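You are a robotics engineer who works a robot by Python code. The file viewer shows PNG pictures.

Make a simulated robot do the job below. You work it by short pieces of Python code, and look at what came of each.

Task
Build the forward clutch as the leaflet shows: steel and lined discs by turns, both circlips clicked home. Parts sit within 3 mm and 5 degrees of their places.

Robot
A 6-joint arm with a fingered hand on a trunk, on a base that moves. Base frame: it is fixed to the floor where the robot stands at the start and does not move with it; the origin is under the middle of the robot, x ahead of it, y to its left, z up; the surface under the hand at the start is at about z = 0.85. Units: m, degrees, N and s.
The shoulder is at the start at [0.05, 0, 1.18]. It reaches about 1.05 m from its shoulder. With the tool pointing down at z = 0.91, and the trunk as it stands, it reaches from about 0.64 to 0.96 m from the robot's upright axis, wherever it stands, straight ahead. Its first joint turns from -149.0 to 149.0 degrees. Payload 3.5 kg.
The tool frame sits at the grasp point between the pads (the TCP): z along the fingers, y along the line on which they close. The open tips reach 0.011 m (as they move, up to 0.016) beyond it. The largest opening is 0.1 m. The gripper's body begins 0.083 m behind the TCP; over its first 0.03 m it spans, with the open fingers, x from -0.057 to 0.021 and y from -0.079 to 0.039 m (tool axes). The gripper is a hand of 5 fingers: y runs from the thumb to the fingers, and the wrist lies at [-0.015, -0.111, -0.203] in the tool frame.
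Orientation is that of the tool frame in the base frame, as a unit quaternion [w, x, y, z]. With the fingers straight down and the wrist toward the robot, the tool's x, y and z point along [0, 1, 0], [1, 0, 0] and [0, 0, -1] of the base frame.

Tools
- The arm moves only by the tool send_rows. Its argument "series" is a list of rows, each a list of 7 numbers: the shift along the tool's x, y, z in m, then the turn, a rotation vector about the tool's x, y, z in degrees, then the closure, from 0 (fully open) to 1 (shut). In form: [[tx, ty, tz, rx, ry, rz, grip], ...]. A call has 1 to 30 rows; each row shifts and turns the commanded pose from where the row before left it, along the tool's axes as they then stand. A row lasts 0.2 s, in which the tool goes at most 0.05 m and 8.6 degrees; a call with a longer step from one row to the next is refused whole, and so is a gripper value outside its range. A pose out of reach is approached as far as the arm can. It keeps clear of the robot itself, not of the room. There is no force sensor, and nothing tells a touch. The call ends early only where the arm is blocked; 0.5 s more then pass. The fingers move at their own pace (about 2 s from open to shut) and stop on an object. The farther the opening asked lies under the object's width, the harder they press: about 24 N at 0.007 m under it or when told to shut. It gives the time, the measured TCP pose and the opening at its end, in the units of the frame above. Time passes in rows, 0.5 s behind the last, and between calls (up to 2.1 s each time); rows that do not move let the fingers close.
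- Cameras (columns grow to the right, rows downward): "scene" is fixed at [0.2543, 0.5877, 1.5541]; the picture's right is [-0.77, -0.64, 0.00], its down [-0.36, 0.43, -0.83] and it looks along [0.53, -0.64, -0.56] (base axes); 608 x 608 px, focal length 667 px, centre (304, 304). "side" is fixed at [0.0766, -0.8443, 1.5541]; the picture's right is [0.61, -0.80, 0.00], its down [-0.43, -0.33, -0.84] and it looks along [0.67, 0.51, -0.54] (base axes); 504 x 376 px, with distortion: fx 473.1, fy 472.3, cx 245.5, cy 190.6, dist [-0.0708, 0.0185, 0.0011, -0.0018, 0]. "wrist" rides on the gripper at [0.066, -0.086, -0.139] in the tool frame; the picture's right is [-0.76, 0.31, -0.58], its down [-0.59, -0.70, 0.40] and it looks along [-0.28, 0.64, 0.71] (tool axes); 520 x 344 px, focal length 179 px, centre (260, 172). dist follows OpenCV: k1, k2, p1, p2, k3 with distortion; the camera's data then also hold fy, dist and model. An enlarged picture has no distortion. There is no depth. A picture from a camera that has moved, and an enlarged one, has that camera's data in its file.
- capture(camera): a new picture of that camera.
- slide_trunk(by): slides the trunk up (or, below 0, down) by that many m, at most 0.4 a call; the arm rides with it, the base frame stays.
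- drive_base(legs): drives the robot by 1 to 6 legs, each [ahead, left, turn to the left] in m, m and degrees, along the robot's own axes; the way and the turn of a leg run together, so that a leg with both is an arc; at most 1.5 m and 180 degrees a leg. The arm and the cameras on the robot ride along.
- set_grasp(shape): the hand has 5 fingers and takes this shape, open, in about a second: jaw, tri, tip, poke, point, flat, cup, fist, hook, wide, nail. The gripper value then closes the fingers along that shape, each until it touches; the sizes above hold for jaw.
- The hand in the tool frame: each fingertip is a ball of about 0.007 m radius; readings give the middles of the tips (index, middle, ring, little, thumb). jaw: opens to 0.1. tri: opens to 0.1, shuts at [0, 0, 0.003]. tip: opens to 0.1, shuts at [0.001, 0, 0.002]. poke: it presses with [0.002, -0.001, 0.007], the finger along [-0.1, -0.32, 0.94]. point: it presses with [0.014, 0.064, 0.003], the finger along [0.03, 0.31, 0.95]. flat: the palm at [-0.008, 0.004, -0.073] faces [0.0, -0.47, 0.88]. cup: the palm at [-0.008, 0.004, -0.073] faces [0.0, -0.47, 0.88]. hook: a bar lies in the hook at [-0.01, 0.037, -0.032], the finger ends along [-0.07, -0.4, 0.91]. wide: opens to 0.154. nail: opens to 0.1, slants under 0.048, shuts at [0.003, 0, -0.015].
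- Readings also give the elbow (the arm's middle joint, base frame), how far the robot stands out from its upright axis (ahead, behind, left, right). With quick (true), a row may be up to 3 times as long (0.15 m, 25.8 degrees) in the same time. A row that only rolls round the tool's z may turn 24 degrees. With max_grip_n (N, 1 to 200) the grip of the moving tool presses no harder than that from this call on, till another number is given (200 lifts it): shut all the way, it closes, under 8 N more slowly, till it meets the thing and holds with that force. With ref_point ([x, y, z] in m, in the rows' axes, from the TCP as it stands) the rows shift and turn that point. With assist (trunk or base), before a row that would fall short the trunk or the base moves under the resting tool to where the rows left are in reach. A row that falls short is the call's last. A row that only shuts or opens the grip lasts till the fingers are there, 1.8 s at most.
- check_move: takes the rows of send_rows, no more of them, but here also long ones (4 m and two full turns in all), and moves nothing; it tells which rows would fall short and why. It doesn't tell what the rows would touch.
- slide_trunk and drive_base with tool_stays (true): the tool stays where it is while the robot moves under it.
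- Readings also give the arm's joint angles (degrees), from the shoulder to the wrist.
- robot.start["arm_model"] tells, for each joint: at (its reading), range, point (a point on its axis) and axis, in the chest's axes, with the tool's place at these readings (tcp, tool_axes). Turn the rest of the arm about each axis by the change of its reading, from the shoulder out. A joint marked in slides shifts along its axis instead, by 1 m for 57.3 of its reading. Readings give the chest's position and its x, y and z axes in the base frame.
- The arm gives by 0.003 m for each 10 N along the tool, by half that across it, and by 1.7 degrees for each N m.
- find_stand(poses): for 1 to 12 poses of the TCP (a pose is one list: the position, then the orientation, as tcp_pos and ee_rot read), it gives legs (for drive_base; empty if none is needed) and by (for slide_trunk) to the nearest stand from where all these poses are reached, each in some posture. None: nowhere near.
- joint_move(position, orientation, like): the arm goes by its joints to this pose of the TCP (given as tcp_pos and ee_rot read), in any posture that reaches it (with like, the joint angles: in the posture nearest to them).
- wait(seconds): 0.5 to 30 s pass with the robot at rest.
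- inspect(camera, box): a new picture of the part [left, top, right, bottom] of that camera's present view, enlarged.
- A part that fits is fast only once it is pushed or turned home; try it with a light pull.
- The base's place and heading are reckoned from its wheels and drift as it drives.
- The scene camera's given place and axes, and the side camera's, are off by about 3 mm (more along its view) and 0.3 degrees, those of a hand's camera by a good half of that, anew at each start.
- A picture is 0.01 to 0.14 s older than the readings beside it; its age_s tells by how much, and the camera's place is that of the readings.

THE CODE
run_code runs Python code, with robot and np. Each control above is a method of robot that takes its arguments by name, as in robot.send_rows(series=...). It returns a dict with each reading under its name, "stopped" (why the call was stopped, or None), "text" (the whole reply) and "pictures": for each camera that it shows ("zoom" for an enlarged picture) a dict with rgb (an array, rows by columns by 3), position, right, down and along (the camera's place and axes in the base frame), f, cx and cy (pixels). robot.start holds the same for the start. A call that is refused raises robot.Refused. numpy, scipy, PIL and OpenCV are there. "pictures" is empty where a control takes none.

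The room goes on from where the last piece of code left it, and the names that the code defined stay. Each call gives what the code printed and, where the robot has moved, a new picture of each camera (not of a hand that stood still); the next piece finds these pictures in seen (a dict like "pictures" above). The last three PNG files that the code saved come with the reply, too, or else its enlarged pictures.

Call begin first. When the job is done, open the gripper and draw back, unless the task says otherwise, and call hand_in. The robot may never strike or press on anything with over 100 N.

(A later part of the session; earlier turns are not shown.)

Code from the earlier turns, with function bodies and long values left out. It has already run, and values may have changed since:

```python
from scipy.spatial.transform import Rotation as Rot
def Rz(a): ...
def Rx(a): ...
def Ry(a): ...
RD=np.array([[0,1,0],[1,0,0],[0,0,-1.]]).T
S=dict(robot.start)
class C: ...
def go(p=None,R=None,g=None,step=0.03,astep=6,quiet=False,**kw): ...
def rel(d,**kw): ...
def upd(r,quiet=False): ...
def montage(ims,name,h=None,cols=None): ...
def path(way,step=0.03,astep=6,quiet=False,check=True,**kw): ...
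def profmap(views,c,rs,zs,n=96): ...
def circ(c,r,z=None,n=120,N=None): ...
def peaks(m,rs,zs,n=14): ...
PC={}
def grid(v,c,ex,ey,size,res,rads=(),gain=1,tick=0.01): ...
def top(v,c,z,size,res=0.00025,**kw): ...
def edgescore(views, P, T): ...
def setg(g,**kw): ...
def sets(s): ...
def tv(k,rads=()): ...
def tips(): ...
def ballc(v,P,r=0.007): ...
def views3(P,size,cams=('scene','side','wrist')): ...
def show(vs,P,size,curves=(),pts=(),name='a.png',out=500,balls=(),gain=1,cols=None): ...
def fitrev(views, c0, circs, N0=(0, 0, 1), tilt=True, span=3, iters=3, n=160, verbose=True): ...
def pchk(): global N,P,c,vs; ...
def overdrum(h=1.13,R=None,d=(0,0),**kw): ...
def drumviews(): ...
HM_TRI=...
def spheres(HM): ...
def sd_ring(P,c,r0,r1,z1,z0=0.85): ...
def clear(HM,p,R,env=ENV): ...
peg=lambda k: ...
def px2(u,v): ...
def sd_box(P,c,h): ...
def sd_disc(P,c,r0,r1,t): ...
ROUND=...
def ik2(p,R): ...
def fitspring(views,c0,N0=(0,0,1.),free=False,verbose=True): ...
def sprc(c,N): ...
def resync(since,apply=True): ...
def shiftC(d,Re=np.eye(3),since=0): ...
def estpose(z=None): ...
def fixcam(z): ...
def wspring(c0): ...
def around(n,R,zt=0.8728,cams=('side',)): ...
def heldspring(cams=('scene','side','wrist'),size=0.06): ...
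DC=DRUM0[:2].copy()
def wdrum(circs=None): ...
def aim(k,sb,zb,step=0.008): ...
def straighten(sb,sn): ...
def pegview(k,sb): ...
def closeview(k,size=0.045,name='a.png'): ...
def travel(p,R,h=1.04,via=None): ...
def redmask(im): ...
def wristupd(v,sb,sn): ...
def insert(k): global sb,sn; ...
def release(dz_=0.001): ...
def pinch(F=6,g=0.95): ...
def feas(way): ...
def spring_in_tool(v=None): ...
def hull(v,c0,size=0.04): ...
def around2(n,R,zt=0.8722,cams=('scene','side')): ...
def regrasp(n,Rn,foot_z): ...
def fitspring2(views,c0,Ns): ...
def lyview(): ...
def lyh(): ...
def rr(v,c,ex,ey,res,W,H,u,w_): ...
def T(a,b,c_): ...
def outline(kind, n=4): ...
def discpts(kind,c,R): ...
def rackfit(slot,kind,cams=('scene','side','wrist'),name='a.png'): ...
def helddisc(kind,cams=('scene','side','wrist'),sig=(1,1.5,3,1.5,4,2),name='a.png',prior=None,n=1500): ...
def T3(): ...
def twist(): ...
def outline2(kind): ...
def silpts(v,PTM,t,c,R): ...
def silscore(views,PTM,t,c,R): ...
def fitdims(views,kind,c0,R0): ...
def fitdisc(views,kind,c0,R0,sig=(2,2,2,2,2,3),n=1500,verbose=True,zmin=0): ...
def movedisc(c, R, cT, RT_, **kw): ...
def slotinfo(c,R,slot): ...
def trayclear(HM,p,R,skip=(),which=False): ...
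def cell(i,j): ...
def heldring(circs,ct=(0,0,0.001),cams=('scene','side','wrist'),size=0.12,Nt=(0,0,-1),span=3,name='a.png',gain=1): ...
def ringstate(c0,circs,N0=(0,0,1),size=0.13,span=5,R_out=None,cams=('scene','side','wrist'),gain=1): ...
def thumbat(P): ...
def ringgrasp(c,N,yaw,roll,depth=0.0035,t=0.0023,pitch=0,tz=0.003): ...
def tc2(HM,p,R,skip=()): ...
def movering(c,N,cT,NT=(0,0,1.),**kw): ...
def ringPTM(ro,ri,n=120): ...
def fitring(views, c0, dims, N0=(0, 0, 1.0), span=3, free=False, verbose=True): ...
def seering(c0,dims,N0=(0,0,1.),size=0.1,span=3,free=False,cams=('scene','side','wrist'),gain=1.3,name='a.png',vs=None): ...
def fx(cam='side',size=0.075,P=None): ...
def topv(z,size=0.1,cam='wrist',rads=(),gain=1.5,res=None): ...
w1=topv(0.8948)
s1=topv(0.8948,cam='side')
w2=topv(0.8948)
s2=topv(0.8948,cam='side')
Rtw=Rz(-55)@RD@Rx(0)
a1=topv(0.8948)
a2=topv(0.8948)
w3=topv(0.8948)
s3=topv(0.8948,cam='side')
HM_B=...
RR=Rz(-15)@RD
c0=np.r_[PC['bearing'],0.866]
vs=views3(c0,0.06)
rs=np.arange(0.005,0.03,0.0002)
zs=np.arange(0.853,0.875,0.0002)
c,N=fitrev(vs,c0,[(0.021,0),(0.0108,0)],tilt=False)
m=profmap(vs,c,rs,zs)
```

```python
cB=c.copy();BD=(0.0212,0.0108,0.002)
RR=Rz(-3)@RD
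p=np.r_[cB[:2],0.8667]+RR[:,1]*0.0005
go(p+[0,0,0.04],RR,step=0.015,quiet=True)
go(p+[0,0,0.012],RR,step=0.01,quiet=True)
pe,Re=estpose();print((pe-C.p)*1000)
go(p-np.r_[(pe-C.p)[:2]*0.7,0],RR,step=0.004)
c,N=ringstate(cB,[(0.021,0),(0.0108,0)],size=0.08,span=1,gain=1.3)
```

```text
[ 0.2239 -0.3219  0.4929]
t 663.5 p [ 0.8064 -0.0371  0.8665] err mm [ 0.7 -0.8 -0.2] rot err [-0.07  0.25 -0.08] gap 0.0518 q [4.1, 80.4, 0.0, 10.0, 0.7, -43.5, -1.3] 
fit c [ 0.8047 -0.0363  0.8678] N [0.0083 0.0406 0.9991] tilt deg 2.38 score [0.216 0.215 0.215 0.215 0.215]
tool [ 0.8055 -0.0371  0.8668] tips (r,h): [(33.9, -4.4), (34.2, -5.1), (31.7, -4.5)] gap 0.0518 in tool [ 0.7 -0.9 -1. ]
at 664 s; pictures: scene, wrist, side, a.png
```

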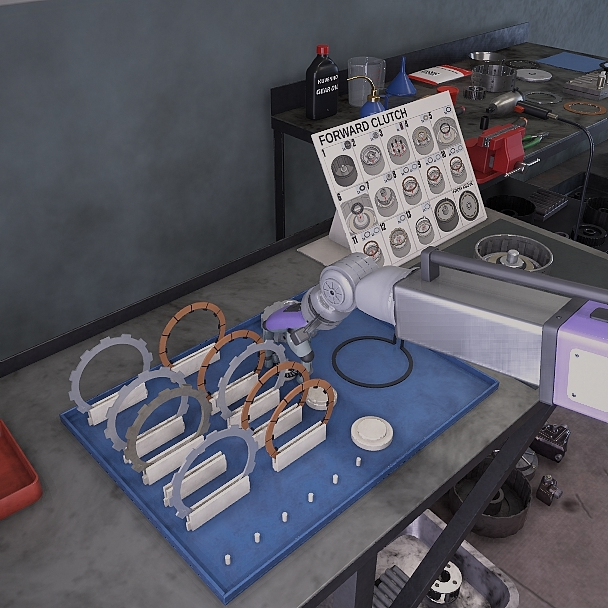

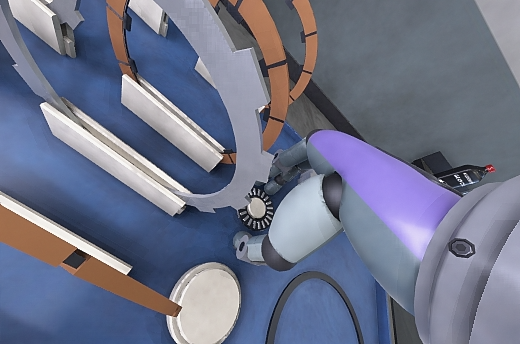

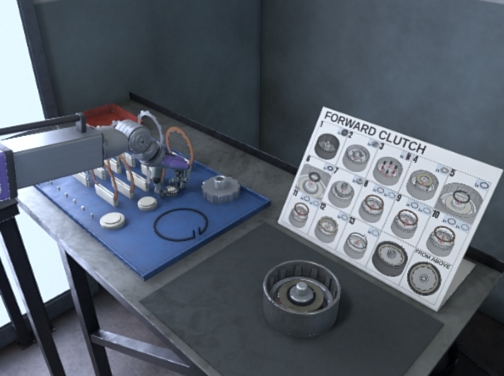

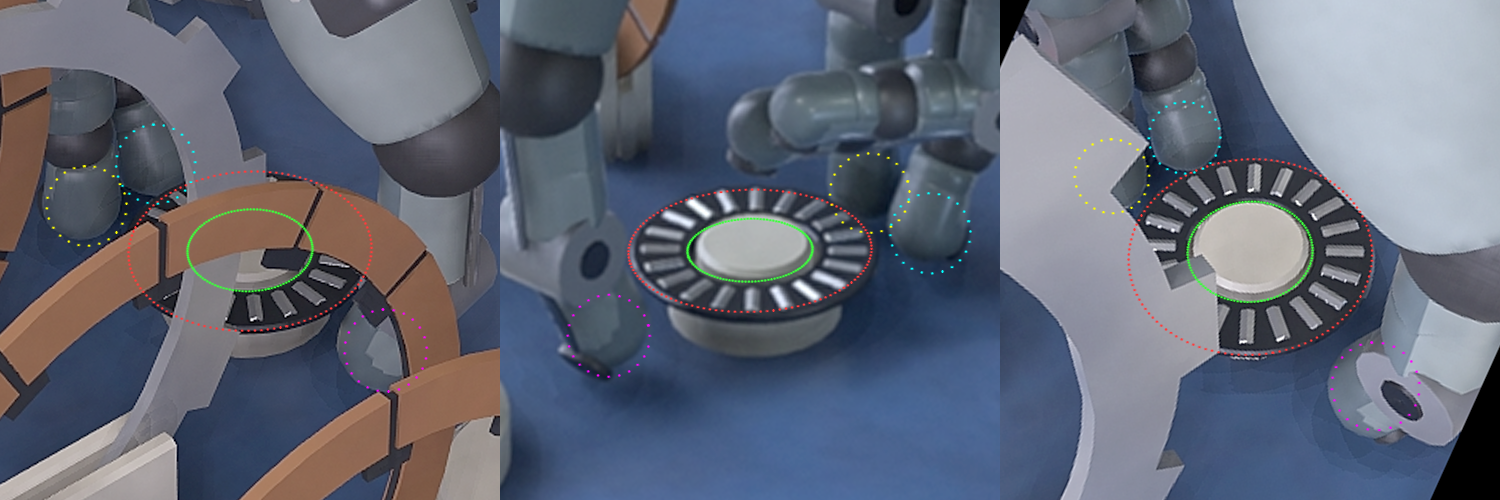

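```python
rel([-0.0002,0.0006,-0.0003],quiet=True)
for i in range(2): print(setg(0.66,max_grip_n=2)[[0,1,4]].ravel()*1000,S['finger_gap'],S['t'])
rel([0,0,0.008],step=0.002)
BC=[(0.021,0),(0.0108,0)]
c,N=ringstate(cB+[0,0,0.007],BC,size=0.08,span=4,gain=1.3)
upd(robot.wait(seconds=2),True)
c,N=ringstate(c,BC,N0=N,size=0.08,span=3,gain=1.3)
```

```text
[  8.6  24.4   3.8  -9.1  24.7   4.6   0.  -30.    3.1] 0.0384 665.1
[  9.5  23.2   3.6  -9.4  23.8   4.    0.  -30.    3.1] 0.0362 665.4
t 666.5 p [ 0.8061 -0.036   0.8754] err mm [ 0.6 -0.3  1. ] rot err [-0.07  0.25 -0.08] gap 0.0359 q [4.0, 81.1, 0.0, 9.9, 0.6, -44.1, -1.2] 
fit c [ 0.8033 -0.0362  0.8745] N [-0.0434  0.0373  0.9984] tilt deg 3.28 score [0.216 0.216 0.215 0.215 0.212]
tool [ 0.8057 -0.0357  0.8746] tips (r,h): [(26.6, -4.7), (26.5, -3.6), (28.8, -1.6)] gap 0.0359 in tool [-0.7 -2.3  0.2]
fit c [ 0.8027 -0.0362  0.8748] N [-0.0784  0.0567  0.9953] tilt deg 5.55 score [0.215 0.215 0.215 0.215 0.215]
tool [ 0.8057 -0.0358  0.8745] tips (r,h): [(26.9, -5.9), (27.0, -6.7), (26.9, -0.9)] gap 0.0362 in tool [-0.6 -2.9 -0.3]
at 669 s; pictures: scene, wrist, side, a.png
```

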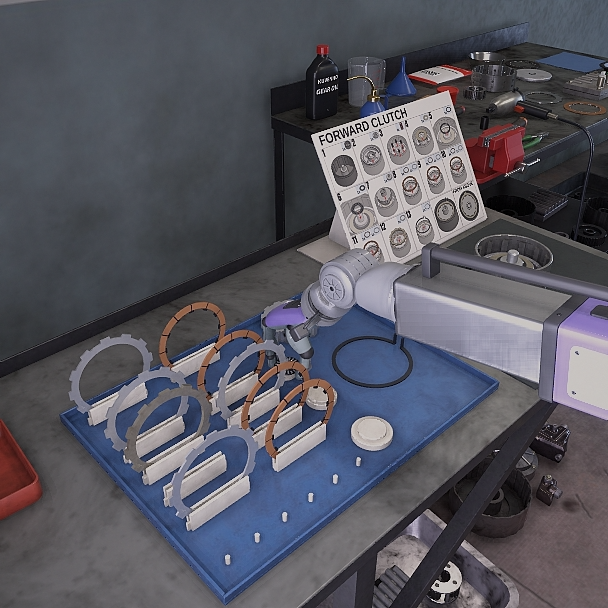

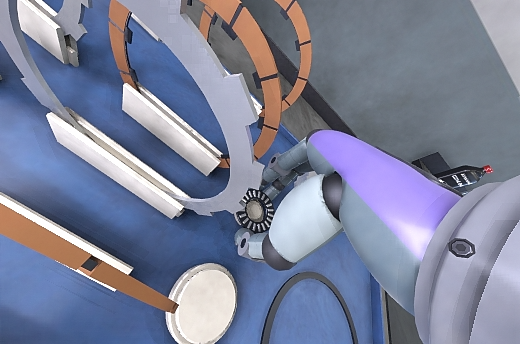

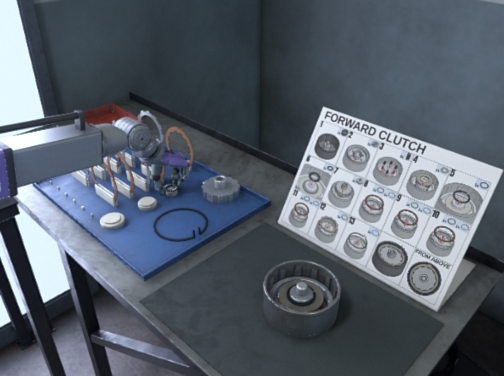

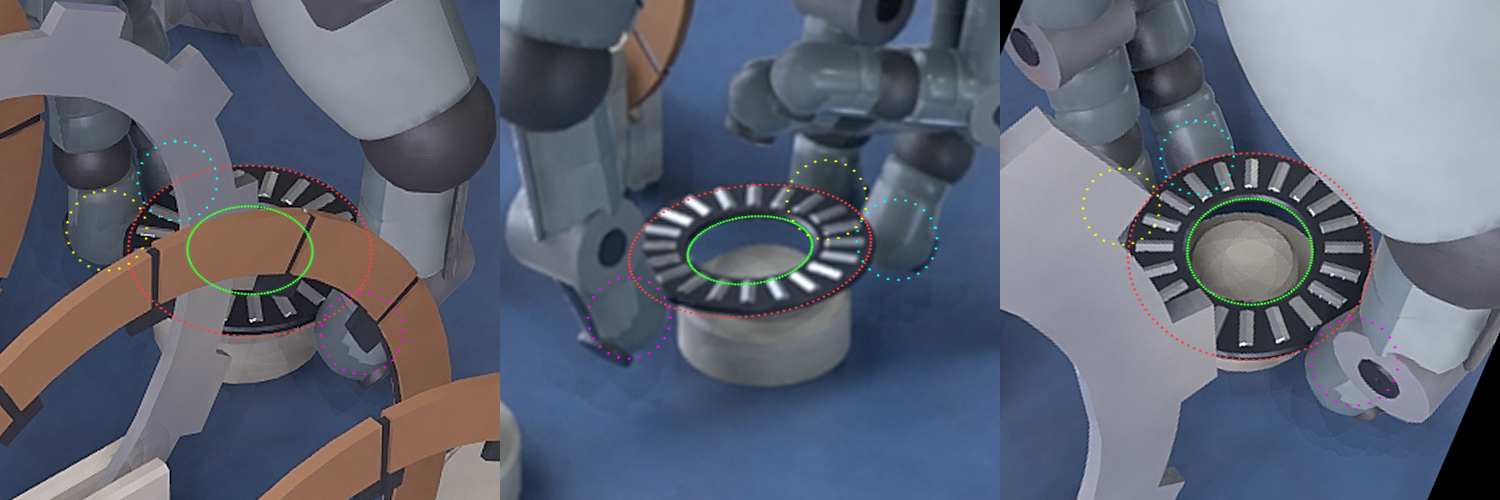

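```python
upd(robot.wait(seconds=3),True)
c,N=ringstate(c,BC,N0=N,size=0.08,span=3,gain=1.3)
```

```text
fit c [ 0.8031 -0.0364  0.875 ] N [-0.0334  0.0418  0.9986] tilt deg 3.07 score [0.217 0.216 0.215 0.215 0.215]
tool [ 0.8056 -0.0358  0.8745] tips (r,h): [(26.8, -5.0), (26.8, -5.5), (27.2, -2.3)] gap 0.0362 in tool [-0.7 -2.5 -0.4]
at 672 s; pictures: scene, wrist, side, a.png
```

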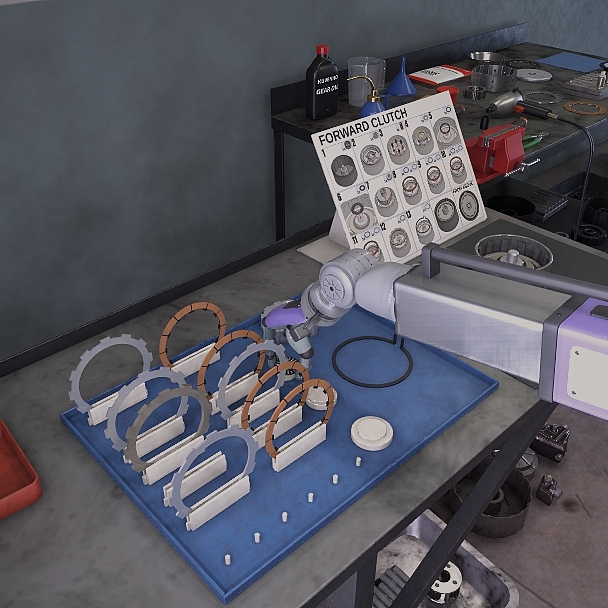

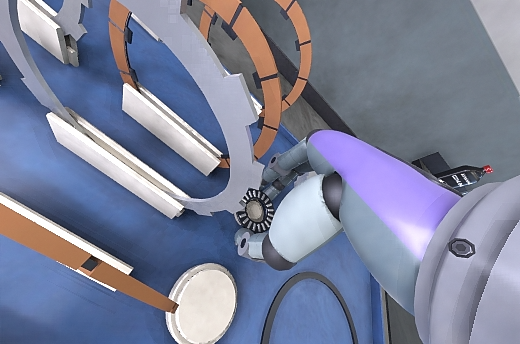

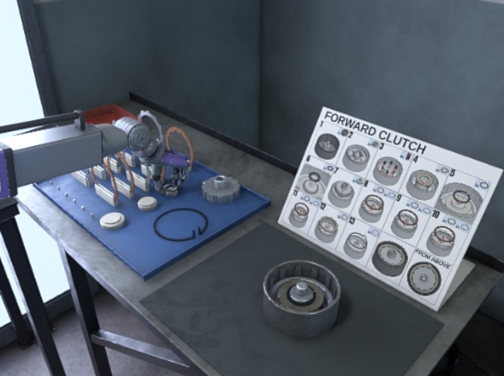

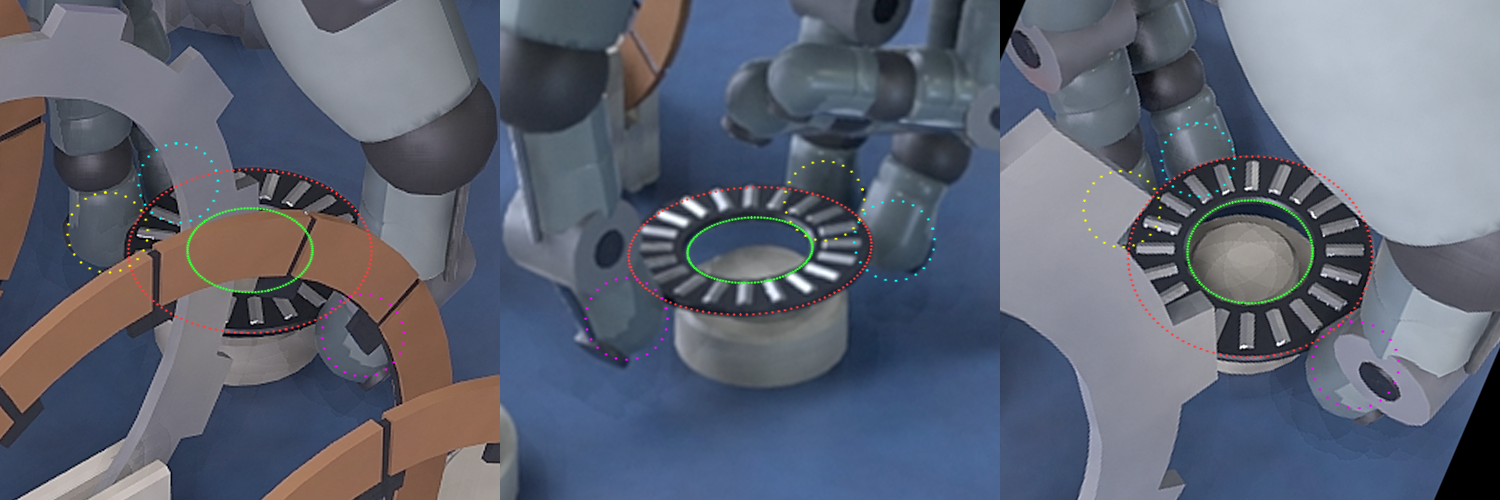

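```python
A=Rot.align_vectors([[0,0,1.]],[N])[0].as_matrix()
pe,Re=estpose();ct=Re.T@(c-pe);Nt=Re.T@N
R1_=A@C.R;R2__=Rz(-27)@R1_
path([(np.array([0.805,-0.042,0.897]),R1_,C.g),(np.array([0.77,-0.13,0.94]),R1_,C.g),(np.array([0.70,-0.35,0.945]),R2__,C.g),(np.r_[DC,0.945]-R2__@ct,R2__,C.g),(np.r_[DC,0.93]-R2__@ct,R2__,C.g)],step=0.02,astep=3)
BD=(0.0212,0.0108,0.0025)
c,N=seering(np.r_[DC,0.929],BD,size=0.08,free=True)
```

```text
t 679.3 p [ 0.6624 -0.5345  0.9303] err mm [ 1.4 -0.6  0.8] rot err [ 0.03  0.08 -0.1 ] gap 0.0362 q [44.5, 86.5, 0.0, 13.6, 12.6, -53.5, -18.3] 
dims [20.97 10.93  1.95] 0.23569258937532891
ring c [ 0.6593 -0.534   0.9294] N [0.04  0.069 0.997] tilt 4.6 score [0.226 0.226 0.225 0.224] off drum [ 0.8 -0.7]
at 679 s; pictures: scene, wrist, side, a.png
```

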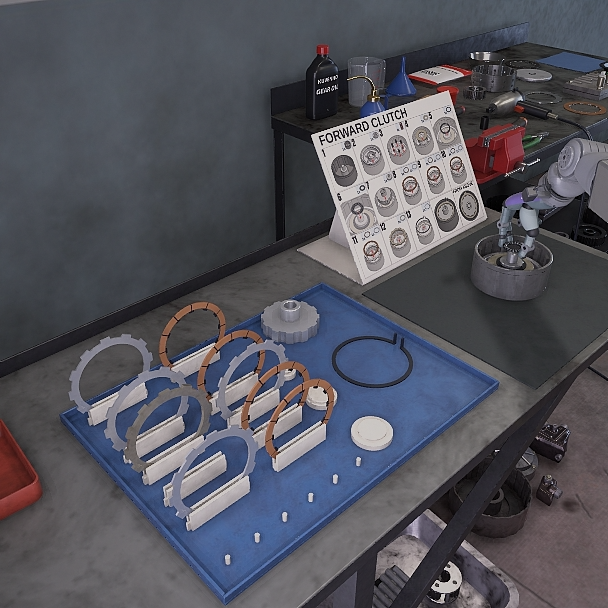

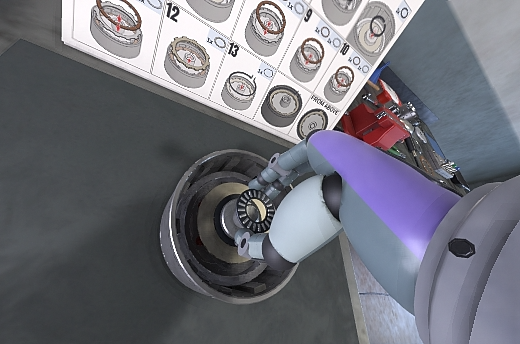

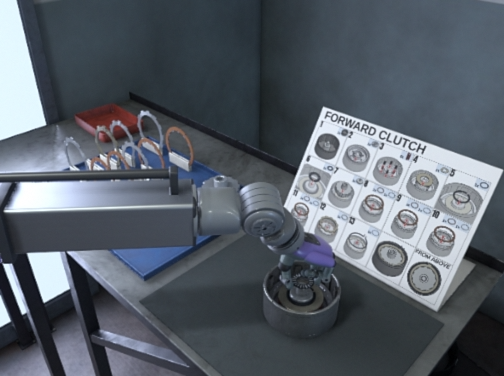

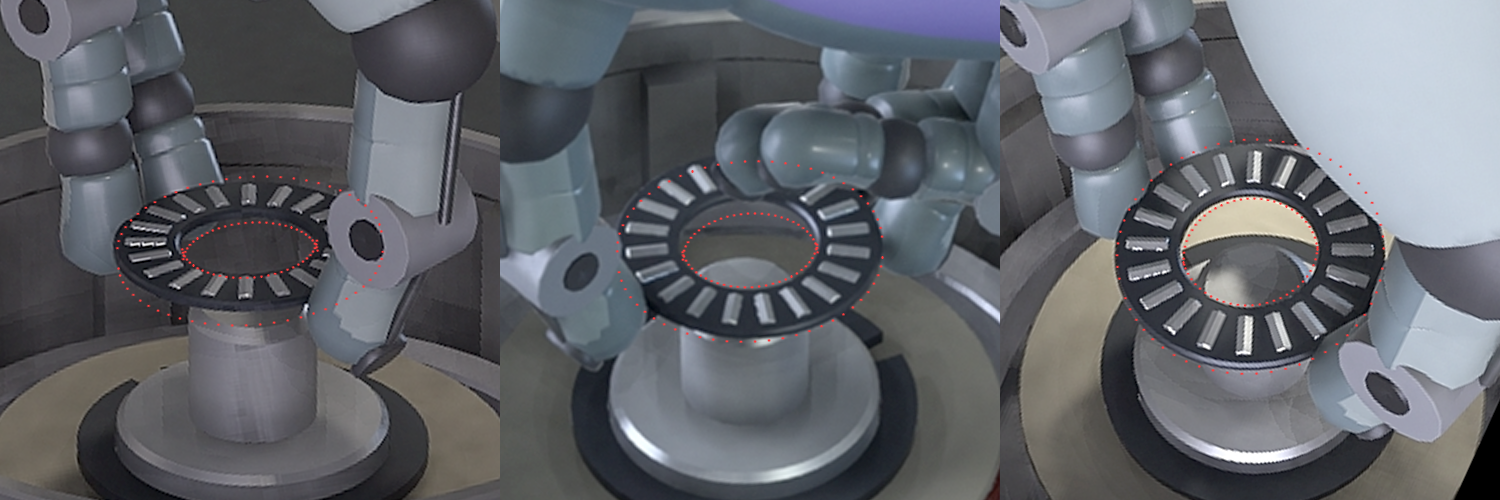

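```python
c,N=ringstate(np.r_[DC,0.9305],[(0.021,0),(0.0108,0),(0.021,-0.001)],size=0.07,span=2,gain=1.3)
print((c[:2]-DC)*1000)
```

```text
fit c [ 0.6594 -0.5337  0.9301] N [0.0135 0.0033 0.9999] tilt deg 0.8 score [0.243 0.243 0.243 0.242 0.242]
tool [ 0.6618 -0.5344  0.9296] tips (r,h): [(26.8, -4.6), (26.9, -5.3), (27.2, -2.6)] gap 0.0362 in tool [-0.6 -2.5 -0.4]
[ 0.8732 -0.3867]
at 679 s; pictures: a.png
```

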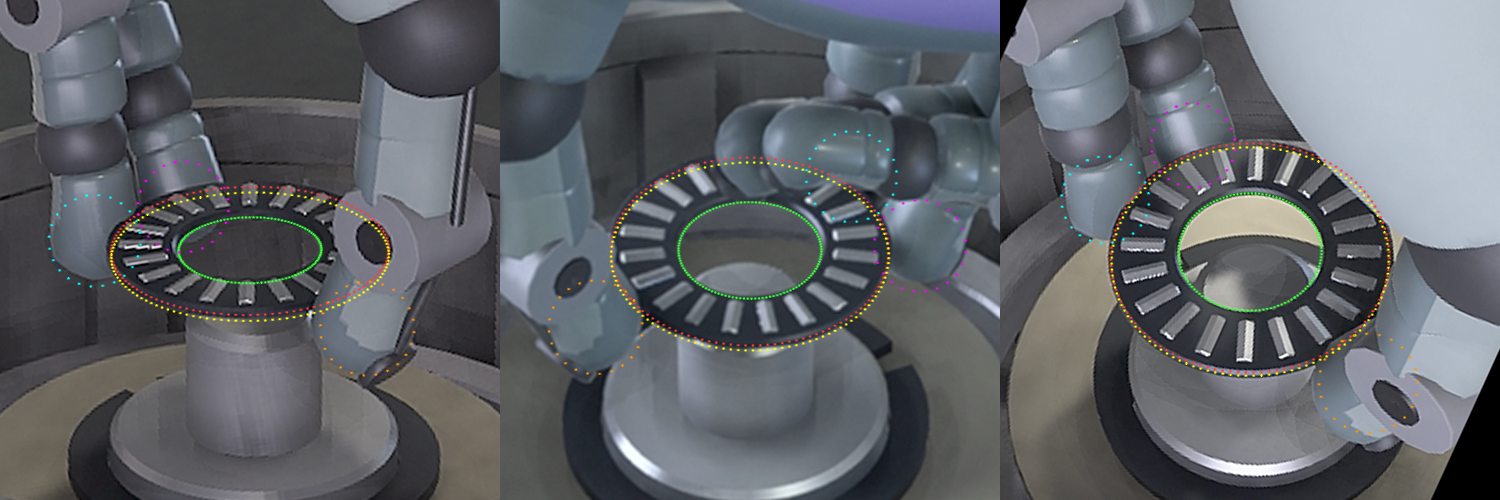

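```python
rel([-0.001,0.0004,-0.004],step=0.003,quiet=True)
BC=[(0.021,0),(0.0108,0),(0.021,-0.001)]
c,N=fitrev(views3(c-[0,0,0.004],0.07),c+[-0.001,0.0004,-0.004],BC,span=1.5);print((c[:2]-DC)*1000)
rel(np.r_[(DC-c[:2])*0.8,-0.003],quiet=True)
rel([0,0,-0.007],step=0.002)
c,N=ringstate(np.r_[DC,c[2]-0.01],BC,size=0.07,span=3,gain=1.3)
```

```text
fit c [ 0.6579 -0.5336  0.9256] N [0.0206 0.0107 0.9997] tilt deg 1.33 score [0.236 0.236 0.235 0.235 0.235]
[-0.6465 -0.3384]
t 681.7 p [ 0.6609 -0.5341  0.9152] err mm [ 0.4 -0.9 -0.3] rot err [0.04 0.08 0.06] gap 0.0362 q [44.5, 85.4, 0.0, 13.5, 12.8, -52.4, -18.6] 
fit c [ 0.6583 -0.533   0.9167] N [-0.0204  0.0161  0.9997] tilt deg 1.49 score [0.244 0.243 0.243 0.243 0.243]
tool [ 0.6609 -0.5334  0.9152] tips (r,h): [(26.8, -6.5), (26.5, -7.2), (27.3, -2.6)] gap 0.0362 in tool [-0.9 -2.5 -1.4]
at 682 s; pictures: scene, wrist, side, a.png
```

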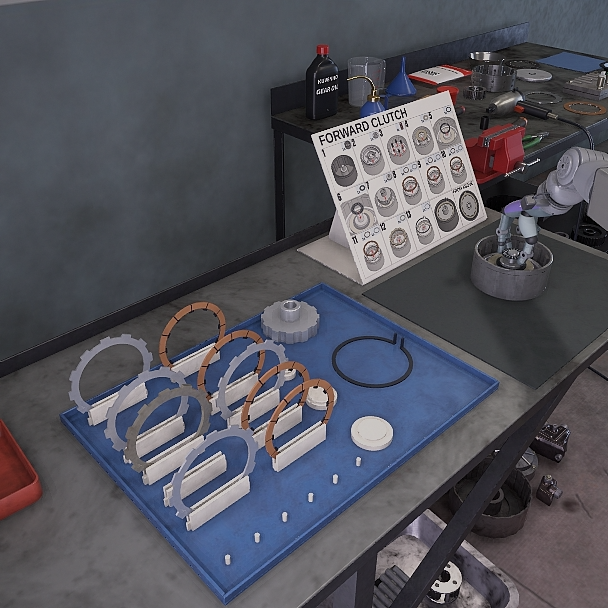

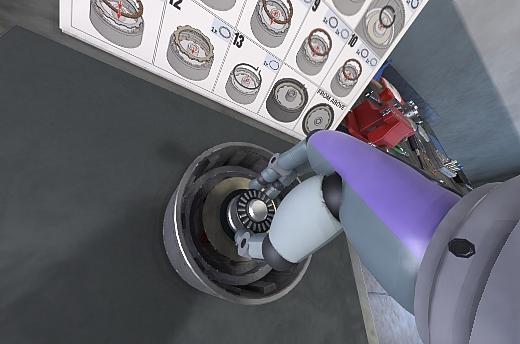

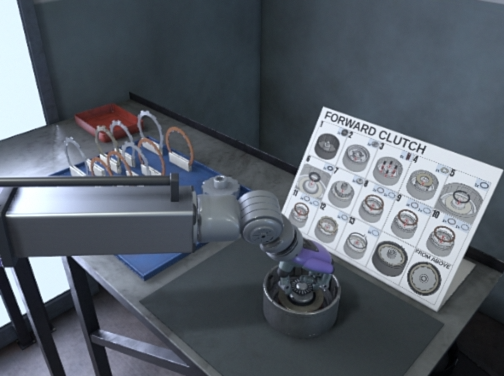

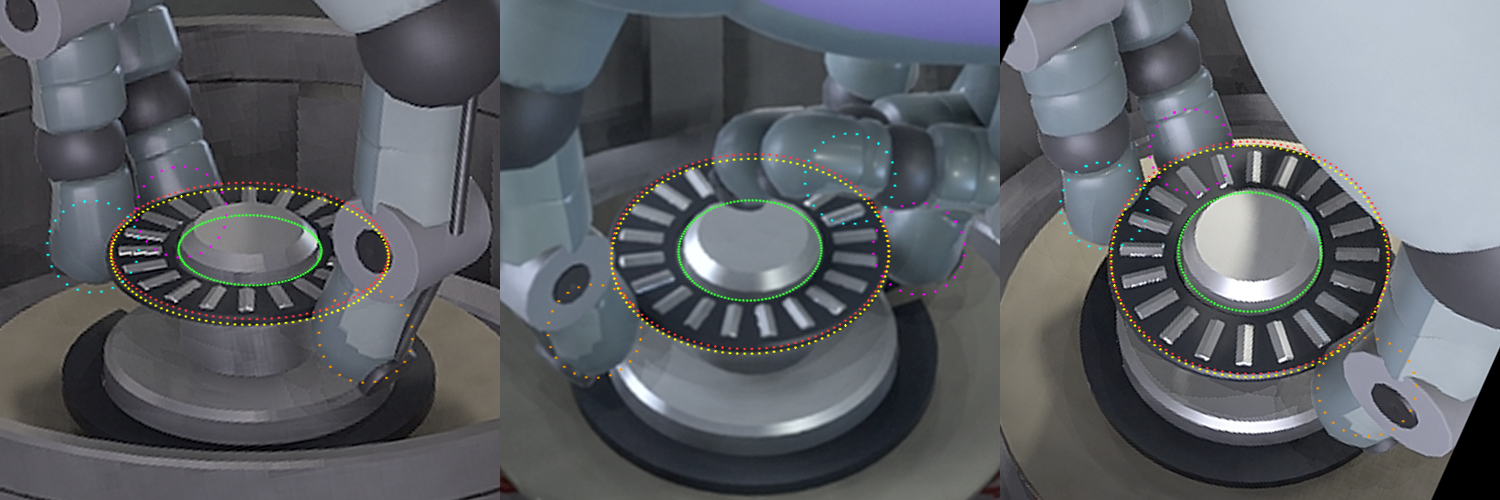

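```python
rel([0,0,-0.008],step=0.002)
setg(0.5);setg(0.5)
rel([0,0,0.02],step=0.005,quiet=True)
c,N=ringstate(np.r_[DC,0.903],BC,size=0.07,span=3,gain=1.3)
```

```text
t 682.9 p [ 0.6614 -0.5338  0.9076] err mm [ 0.9 -0.6  0.1] rot err [-0.01 -0.08 -0.  ] gap 0.0362 q [44.6, 84.8, 0.0, 13.6, 12.9, -51.8, -18.8] 
fit c [ 0.6593 -0.5332  0.9012] N [-0.0535  0.007   0.9985] tilt deg 3.09 score [0.226 0.225 0.224 0.224 0.222]
tool [ 0.6614 -0.5333  0.9277] tips (r,h): [(36.7, 20.6), (35.0, 19.3), (30.6, 25.8)] gap 0.0539 in tool [-2.  -0.9 26.5]
at 686 s; pictures: scene, wrist, side, a.png
```

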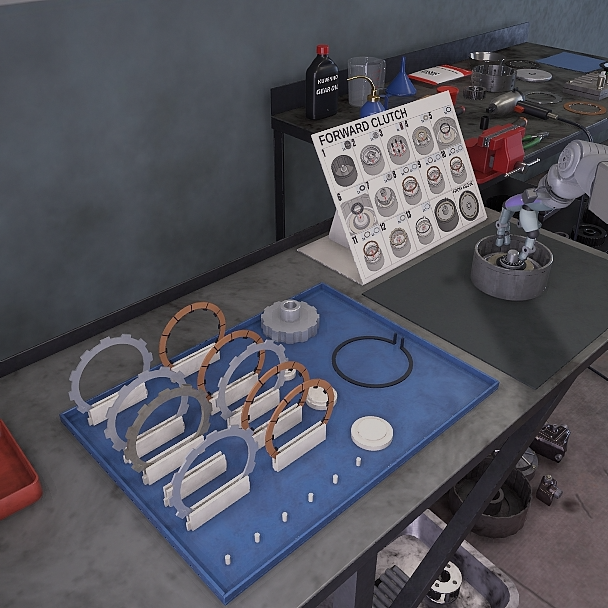

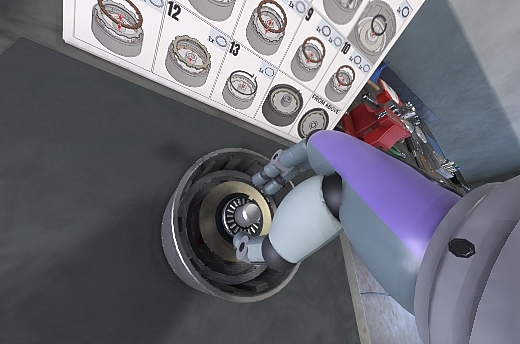

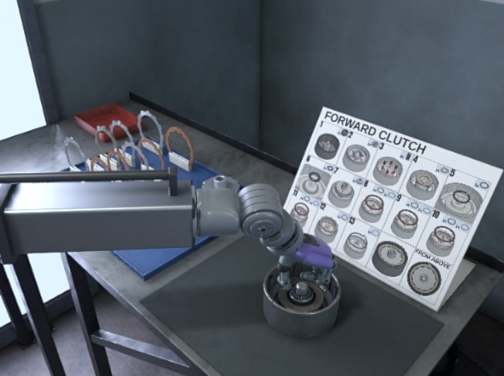

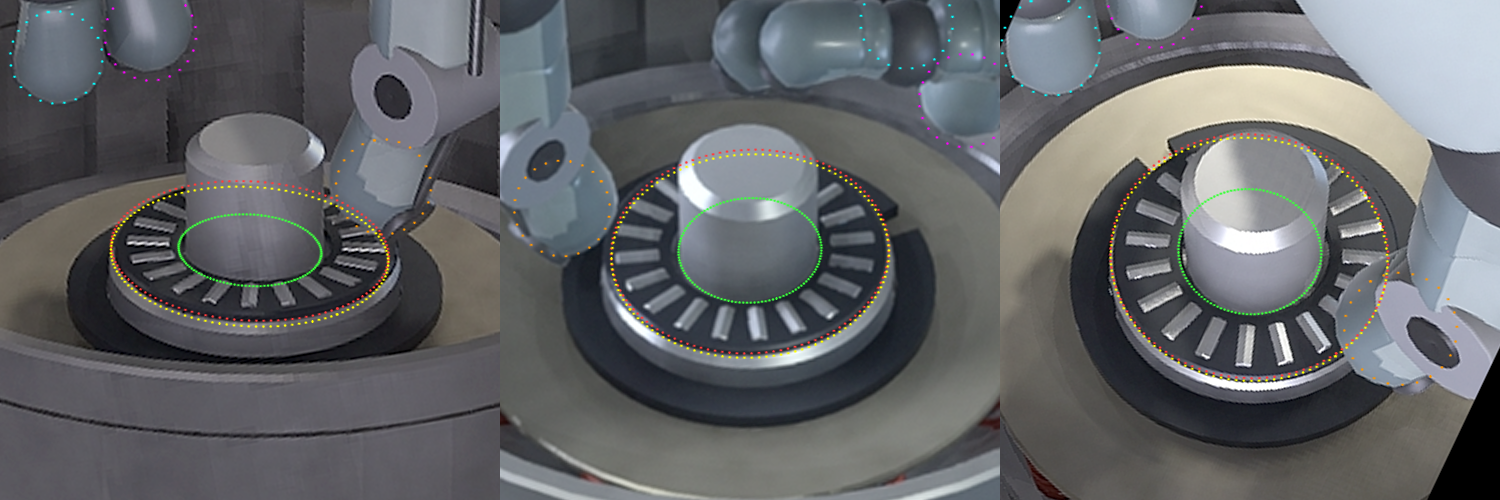

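```python
ROUND['bearing']=[(-1,0.015,0.865),(-1,0.01,0.87)]
for yaw in (10,-7,-20,-30,-45):
    p=np.r_[PC['hub'],0.894];R=Rz(yaw)@RD
    print(yaw,ik2(p,R),tc2(HM_B,p,R),trayclear(HM_B,p,R,skip=('hub',),which=True))
setg(0.5,max_grip_n=200)
RR=Rz(-20)@RD
travel(np.r_[PC['hub'],0.945],RR,h=1.0)
c0=np.r_[PC['hub'],0.9017]
vs=views3(c0-[0,0,0.02],0.13)
HUBC=[(0.018,-0.0015),(0.0165,0),(0.0108,-0.001),(0.012,0),(0.018,-0.0237)]
c,N=fitrev(vs,c0,HUBC,tilt=False)
rs=np.arange(0.005,0.056,0.00025);zs=np.arange(0.850,0.906,0.00025)
m=profmap(vs,c,rs,zs);print(peaks(m,rs,zs,20))
show(vs,c-[0,0,0.02],0.13,[circ(c+[0,0,z],r_) for r_,z in HUBC]+[circ(c,0.0515,0.878)],gain=1.0)
```

```text
10 ([13, 84, 0, 16, 18, -51, -31], 0.0) ('L4', np.float64(103.4)) ('floor', 29.0)
-7 ([11, 84, 0, 15, 3, -47, -6], 0.0) ('L3', np.float64(95.6)) ('floor', 29.0)
-20 ([9, 84, 0, 15, -9, -47, 15], 0.0) ('L3', np.float64(82.9)) ('floor', 29.0)
-30 ([8, 84, 0, 15, -17, -50, 30], 0.0) ('L3', np.float64(78.6)) ('floor', 29.0)
-45 ([6, 84, 0, 16, -27, -57, 49], 0.0) ('L4', np.float64(78.8)) ('floor', 29.0)
fit c [ 0.8868 -0.1404  0.9019] N [0. 0. 1.] tilt deg 0.0 score [0.227 0.227 0.227 0.227 0.227]
(10.8,901.0:0.29) (17.0,901.5:0.26) (5.5,891.7:0.20) (51.3,878.2:0.19) (9.5,896.2:0.19) (9.0,894.5:0.18) (7.5,893.5:0.18) (48.0,878.0:0.17) (9.5,903.2:0.17) (12.8,899.2:0.17) (7.0,898.0:0.17) (7.0,905.5:0.17) (8.8,904.2:0.17) (5.2,887.2:0.17) (12.3,897.0:0.17) (14.8,904.0:0.17) (5.0,886.5:0.17) (14.8,898.0:0.17) (5.2,897.0:0.16) (50.0,879.7:0.16)
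at 692 s; pictures: scene, wrist, side, a.png
```

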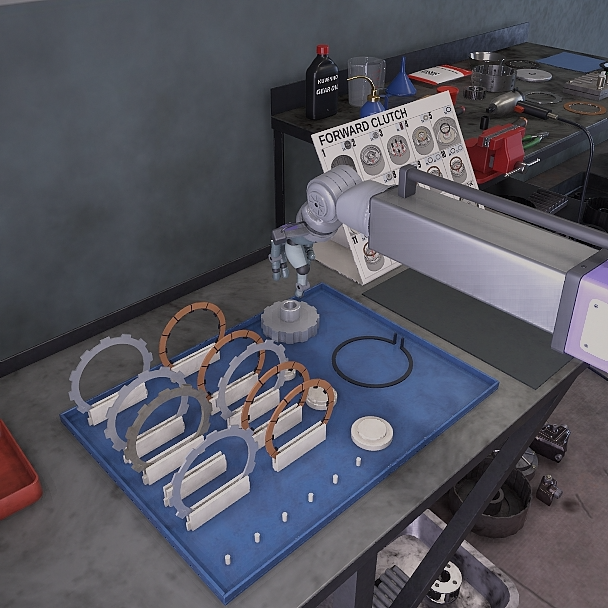

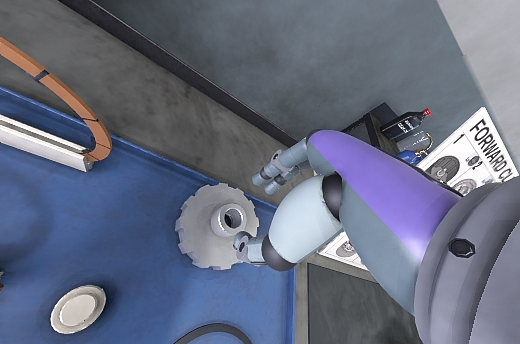

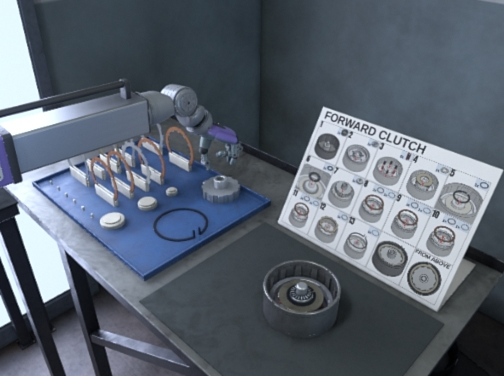

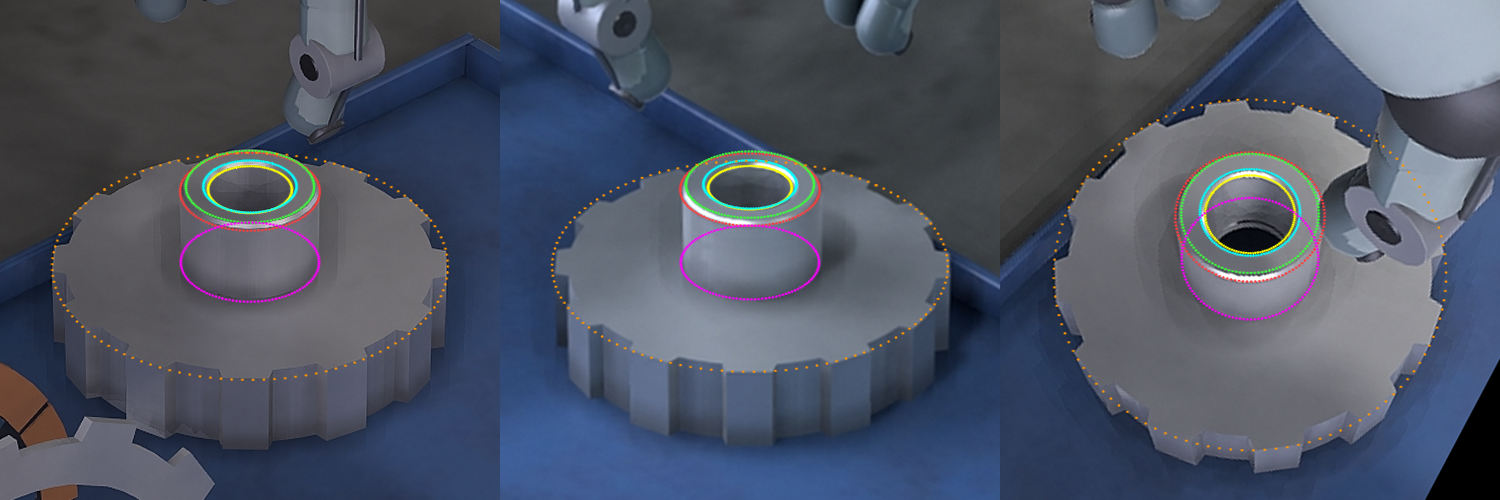

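```python
cH=c.copy()
pe,Re=estpose();e_=(pe-C.p);print(e_*1000)
p=np.r_[cH[:2],0.8940]+RR[:,1]*0.0008-np.r_[e_[:2]*0.7,0]
go(p+[0,0,0.02],step=0.015,quiet=True)
go(p,step=0.006)
for i in range(2): print(setg(0.9,max_grip_n=200)[[0,1,4]].ravel()*1000,S['finger_gap'],S['t'])
rel([0,0,0.03],step=0.005)
HUBC=[(0.018,-0.0012),(0.017,0),(0.0108,-0.0009),(0.0118,0),(0.0513,-0.0237),(0.048,-0.0237)]
c,N,ct,Nt=heldring(HUBC,ct=(0,-0.0008,-0.008),size=0.13)
```

```text
[ 0.1714 -0.7939  0.9622]
t 694.2 p [ 0.8883 -0.1407  0.8938] err mm [ 0.9 -0.6 -0.2] rot err [ 0.22  0.29 -0.11] gap 0.0539 q [9.2, 83.7, 0.0, 15.0, -8.6, -47.7, 14.7] 
[  8.5  19.4   2.8  -9.9  17.5   4.4  -0.4 -24.2   3.1] 0.0264 695.8
[  8.8  17.6   3.9  -8.5  19.    3.9  -0.4 -24.2   3.1] 0.0253 696.4
t 698.0 p [ 0.8875 -0.1404  0.9252] err mm [ 0.1 -0.3  1.2] rot err [ 0.28  0.2  -0.2 ] gap 0.0229 q [9.3, 86.1, 0.0, 14.8, -8.3, -50.0, 14.1] 
fit c [ 0.8854 -0.1401  0.9321] N [-0.0231 -0.0249  0.9994] tilt deg 1.95 score [0.192 0.192 0.192 0.192 0.192]
in tool [ 0.2 -2.2 -7.3] [-0.029 -0.016 -0.999] tips [  9.9  18.1   2.7  -6.5  17.9   4.5   0.  -22.9   3.4] gap 0.0229
at 698 s; pictures: scene, wrist, side, a.png
```

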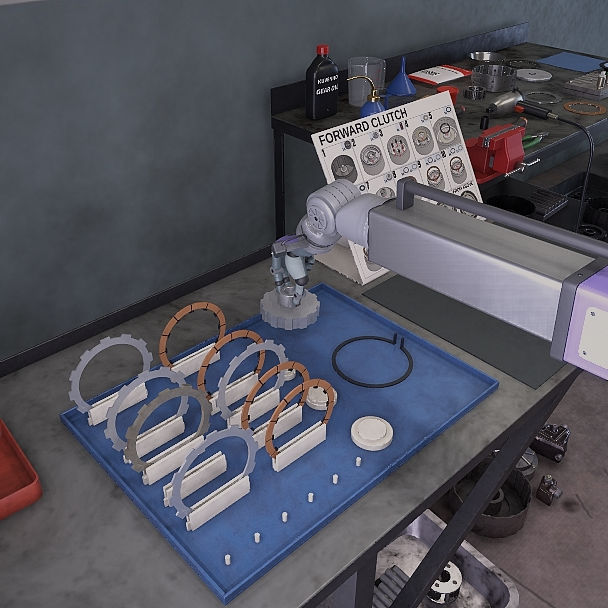

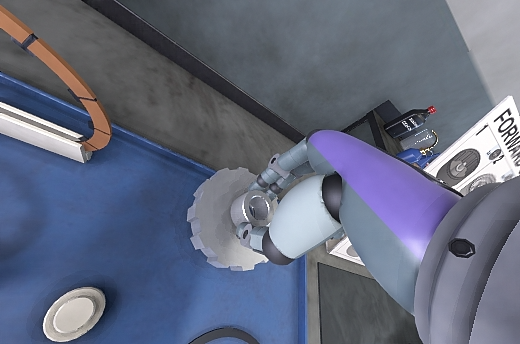

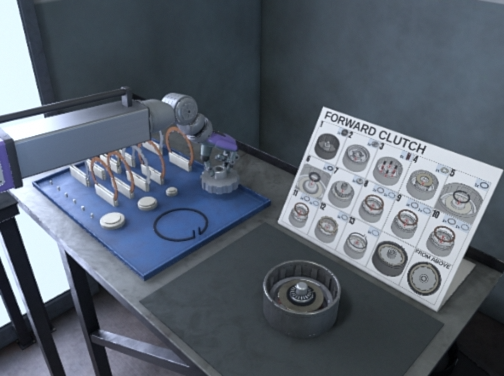

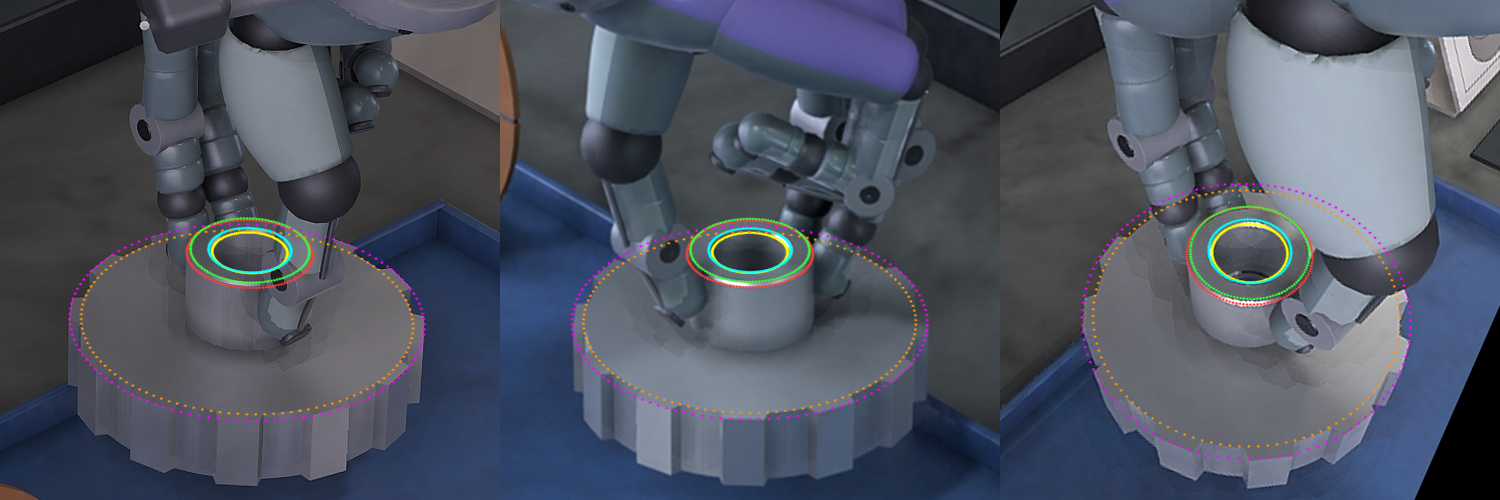

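```python
A=Rot.align_vectors([[0,0,1.]],[N])[0].as_matrix()
R1_=A@C.R;R2__=Rz(-10)@R1_
path([(np.array([0.85,-0.15,0.96]),R1_,C.g),(np.array([0.75,-0.22,0.98]),R1_,C.g),(np.array([0.69,-0.38,0.985]),R2__,C.g),(np.r_[DC,0.99]-R2__@ct,R2__,C.g),(np.r_[DC,0.975]-R2__@ct,R2__,C.g)],step=0.025,astep=3)
c,N,ct,Nt=heldring(HUBC,ct=ct,Nt=Nt,size=0.13)
print((c[:2]-DC)*1000)
```

```text
t 703.6 p [ 0.6615 -0.5356  0.9697] err mm [ 1.4 -0.9  2. ] rot err [0.   0.02 0.16] gap 0.0222 q [43.6, 89.6, 0.0, 13.0, 8.3, -54.1, -17.0] 
fit c [ 0.6609 -0.5341  0.9744] N [ 0.0339 -0.0079  0.9994] tilt deg 1.99 score [0.205 0.205 0.205 0.205 0.205]
in tool [ 0.9 -1.  -5.7] [-0.02  0.02 -1.  ] tips [  9.7  19.1   4.3  -7.9  17.5   5.4   2.9 -22.7   3.4] gap 0.0222
[ 2.3786 -0.8073]
at 704 s; pictures: scene, wrist, side, a.png
```

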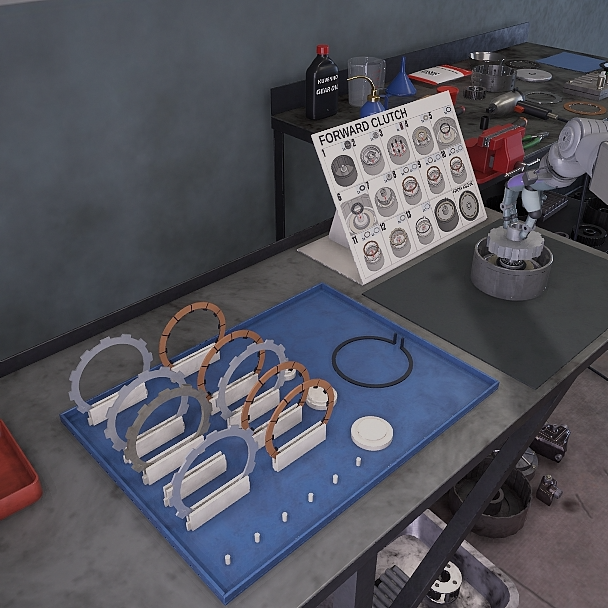

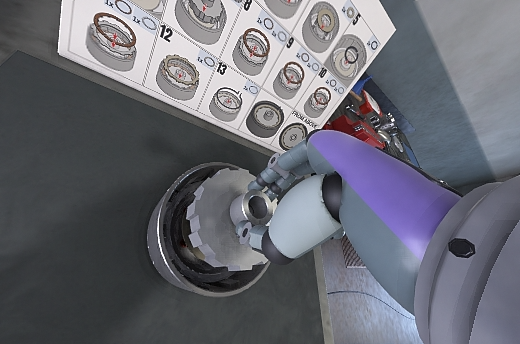

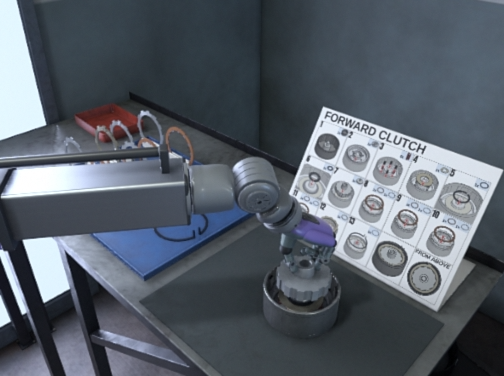

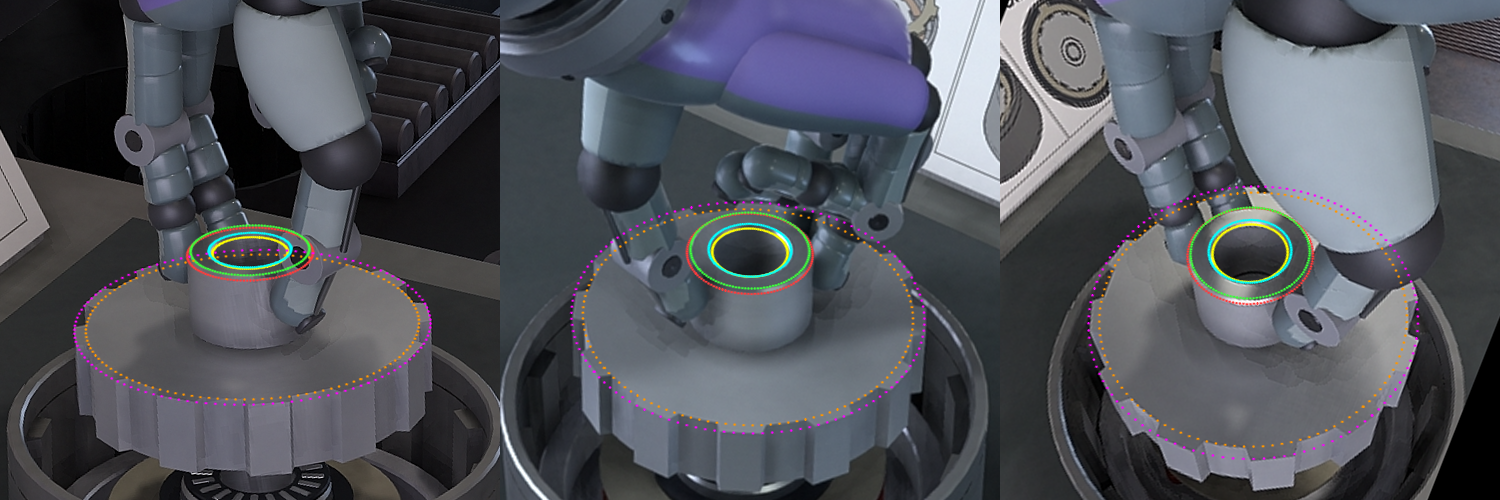

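```python
movering(c,N,np.r_[DC,0.9525],step=0.008,quiet=True)
c,N,ct,Nt=heldring(HUBC,ct=ct,Nt=Nt,size=0.13,span=2)
print((c[:2]-DC)*1000,((c-N*0.028)[:2]-DC)*1000)
```

```text
fit c [ 0.6576 -0.535   0.9515] N [0.0242 0.0094 0.9997] tilt deg 1.49 score [0.206 0.206 0.206 0.206 0.206]
in tool [-0.7 -0.9 -5.7] [-0.002  0.031 -1.   ] tips [  9.7  19.1   4.3 -10.7  17.7   4.5   0.3 -22.5   3.4] gap 0.0221
[-0.9486 -1.6726] [-1.6259 -1.9361]
at 705 s; pictures: scene, wrist, side, a.png
```

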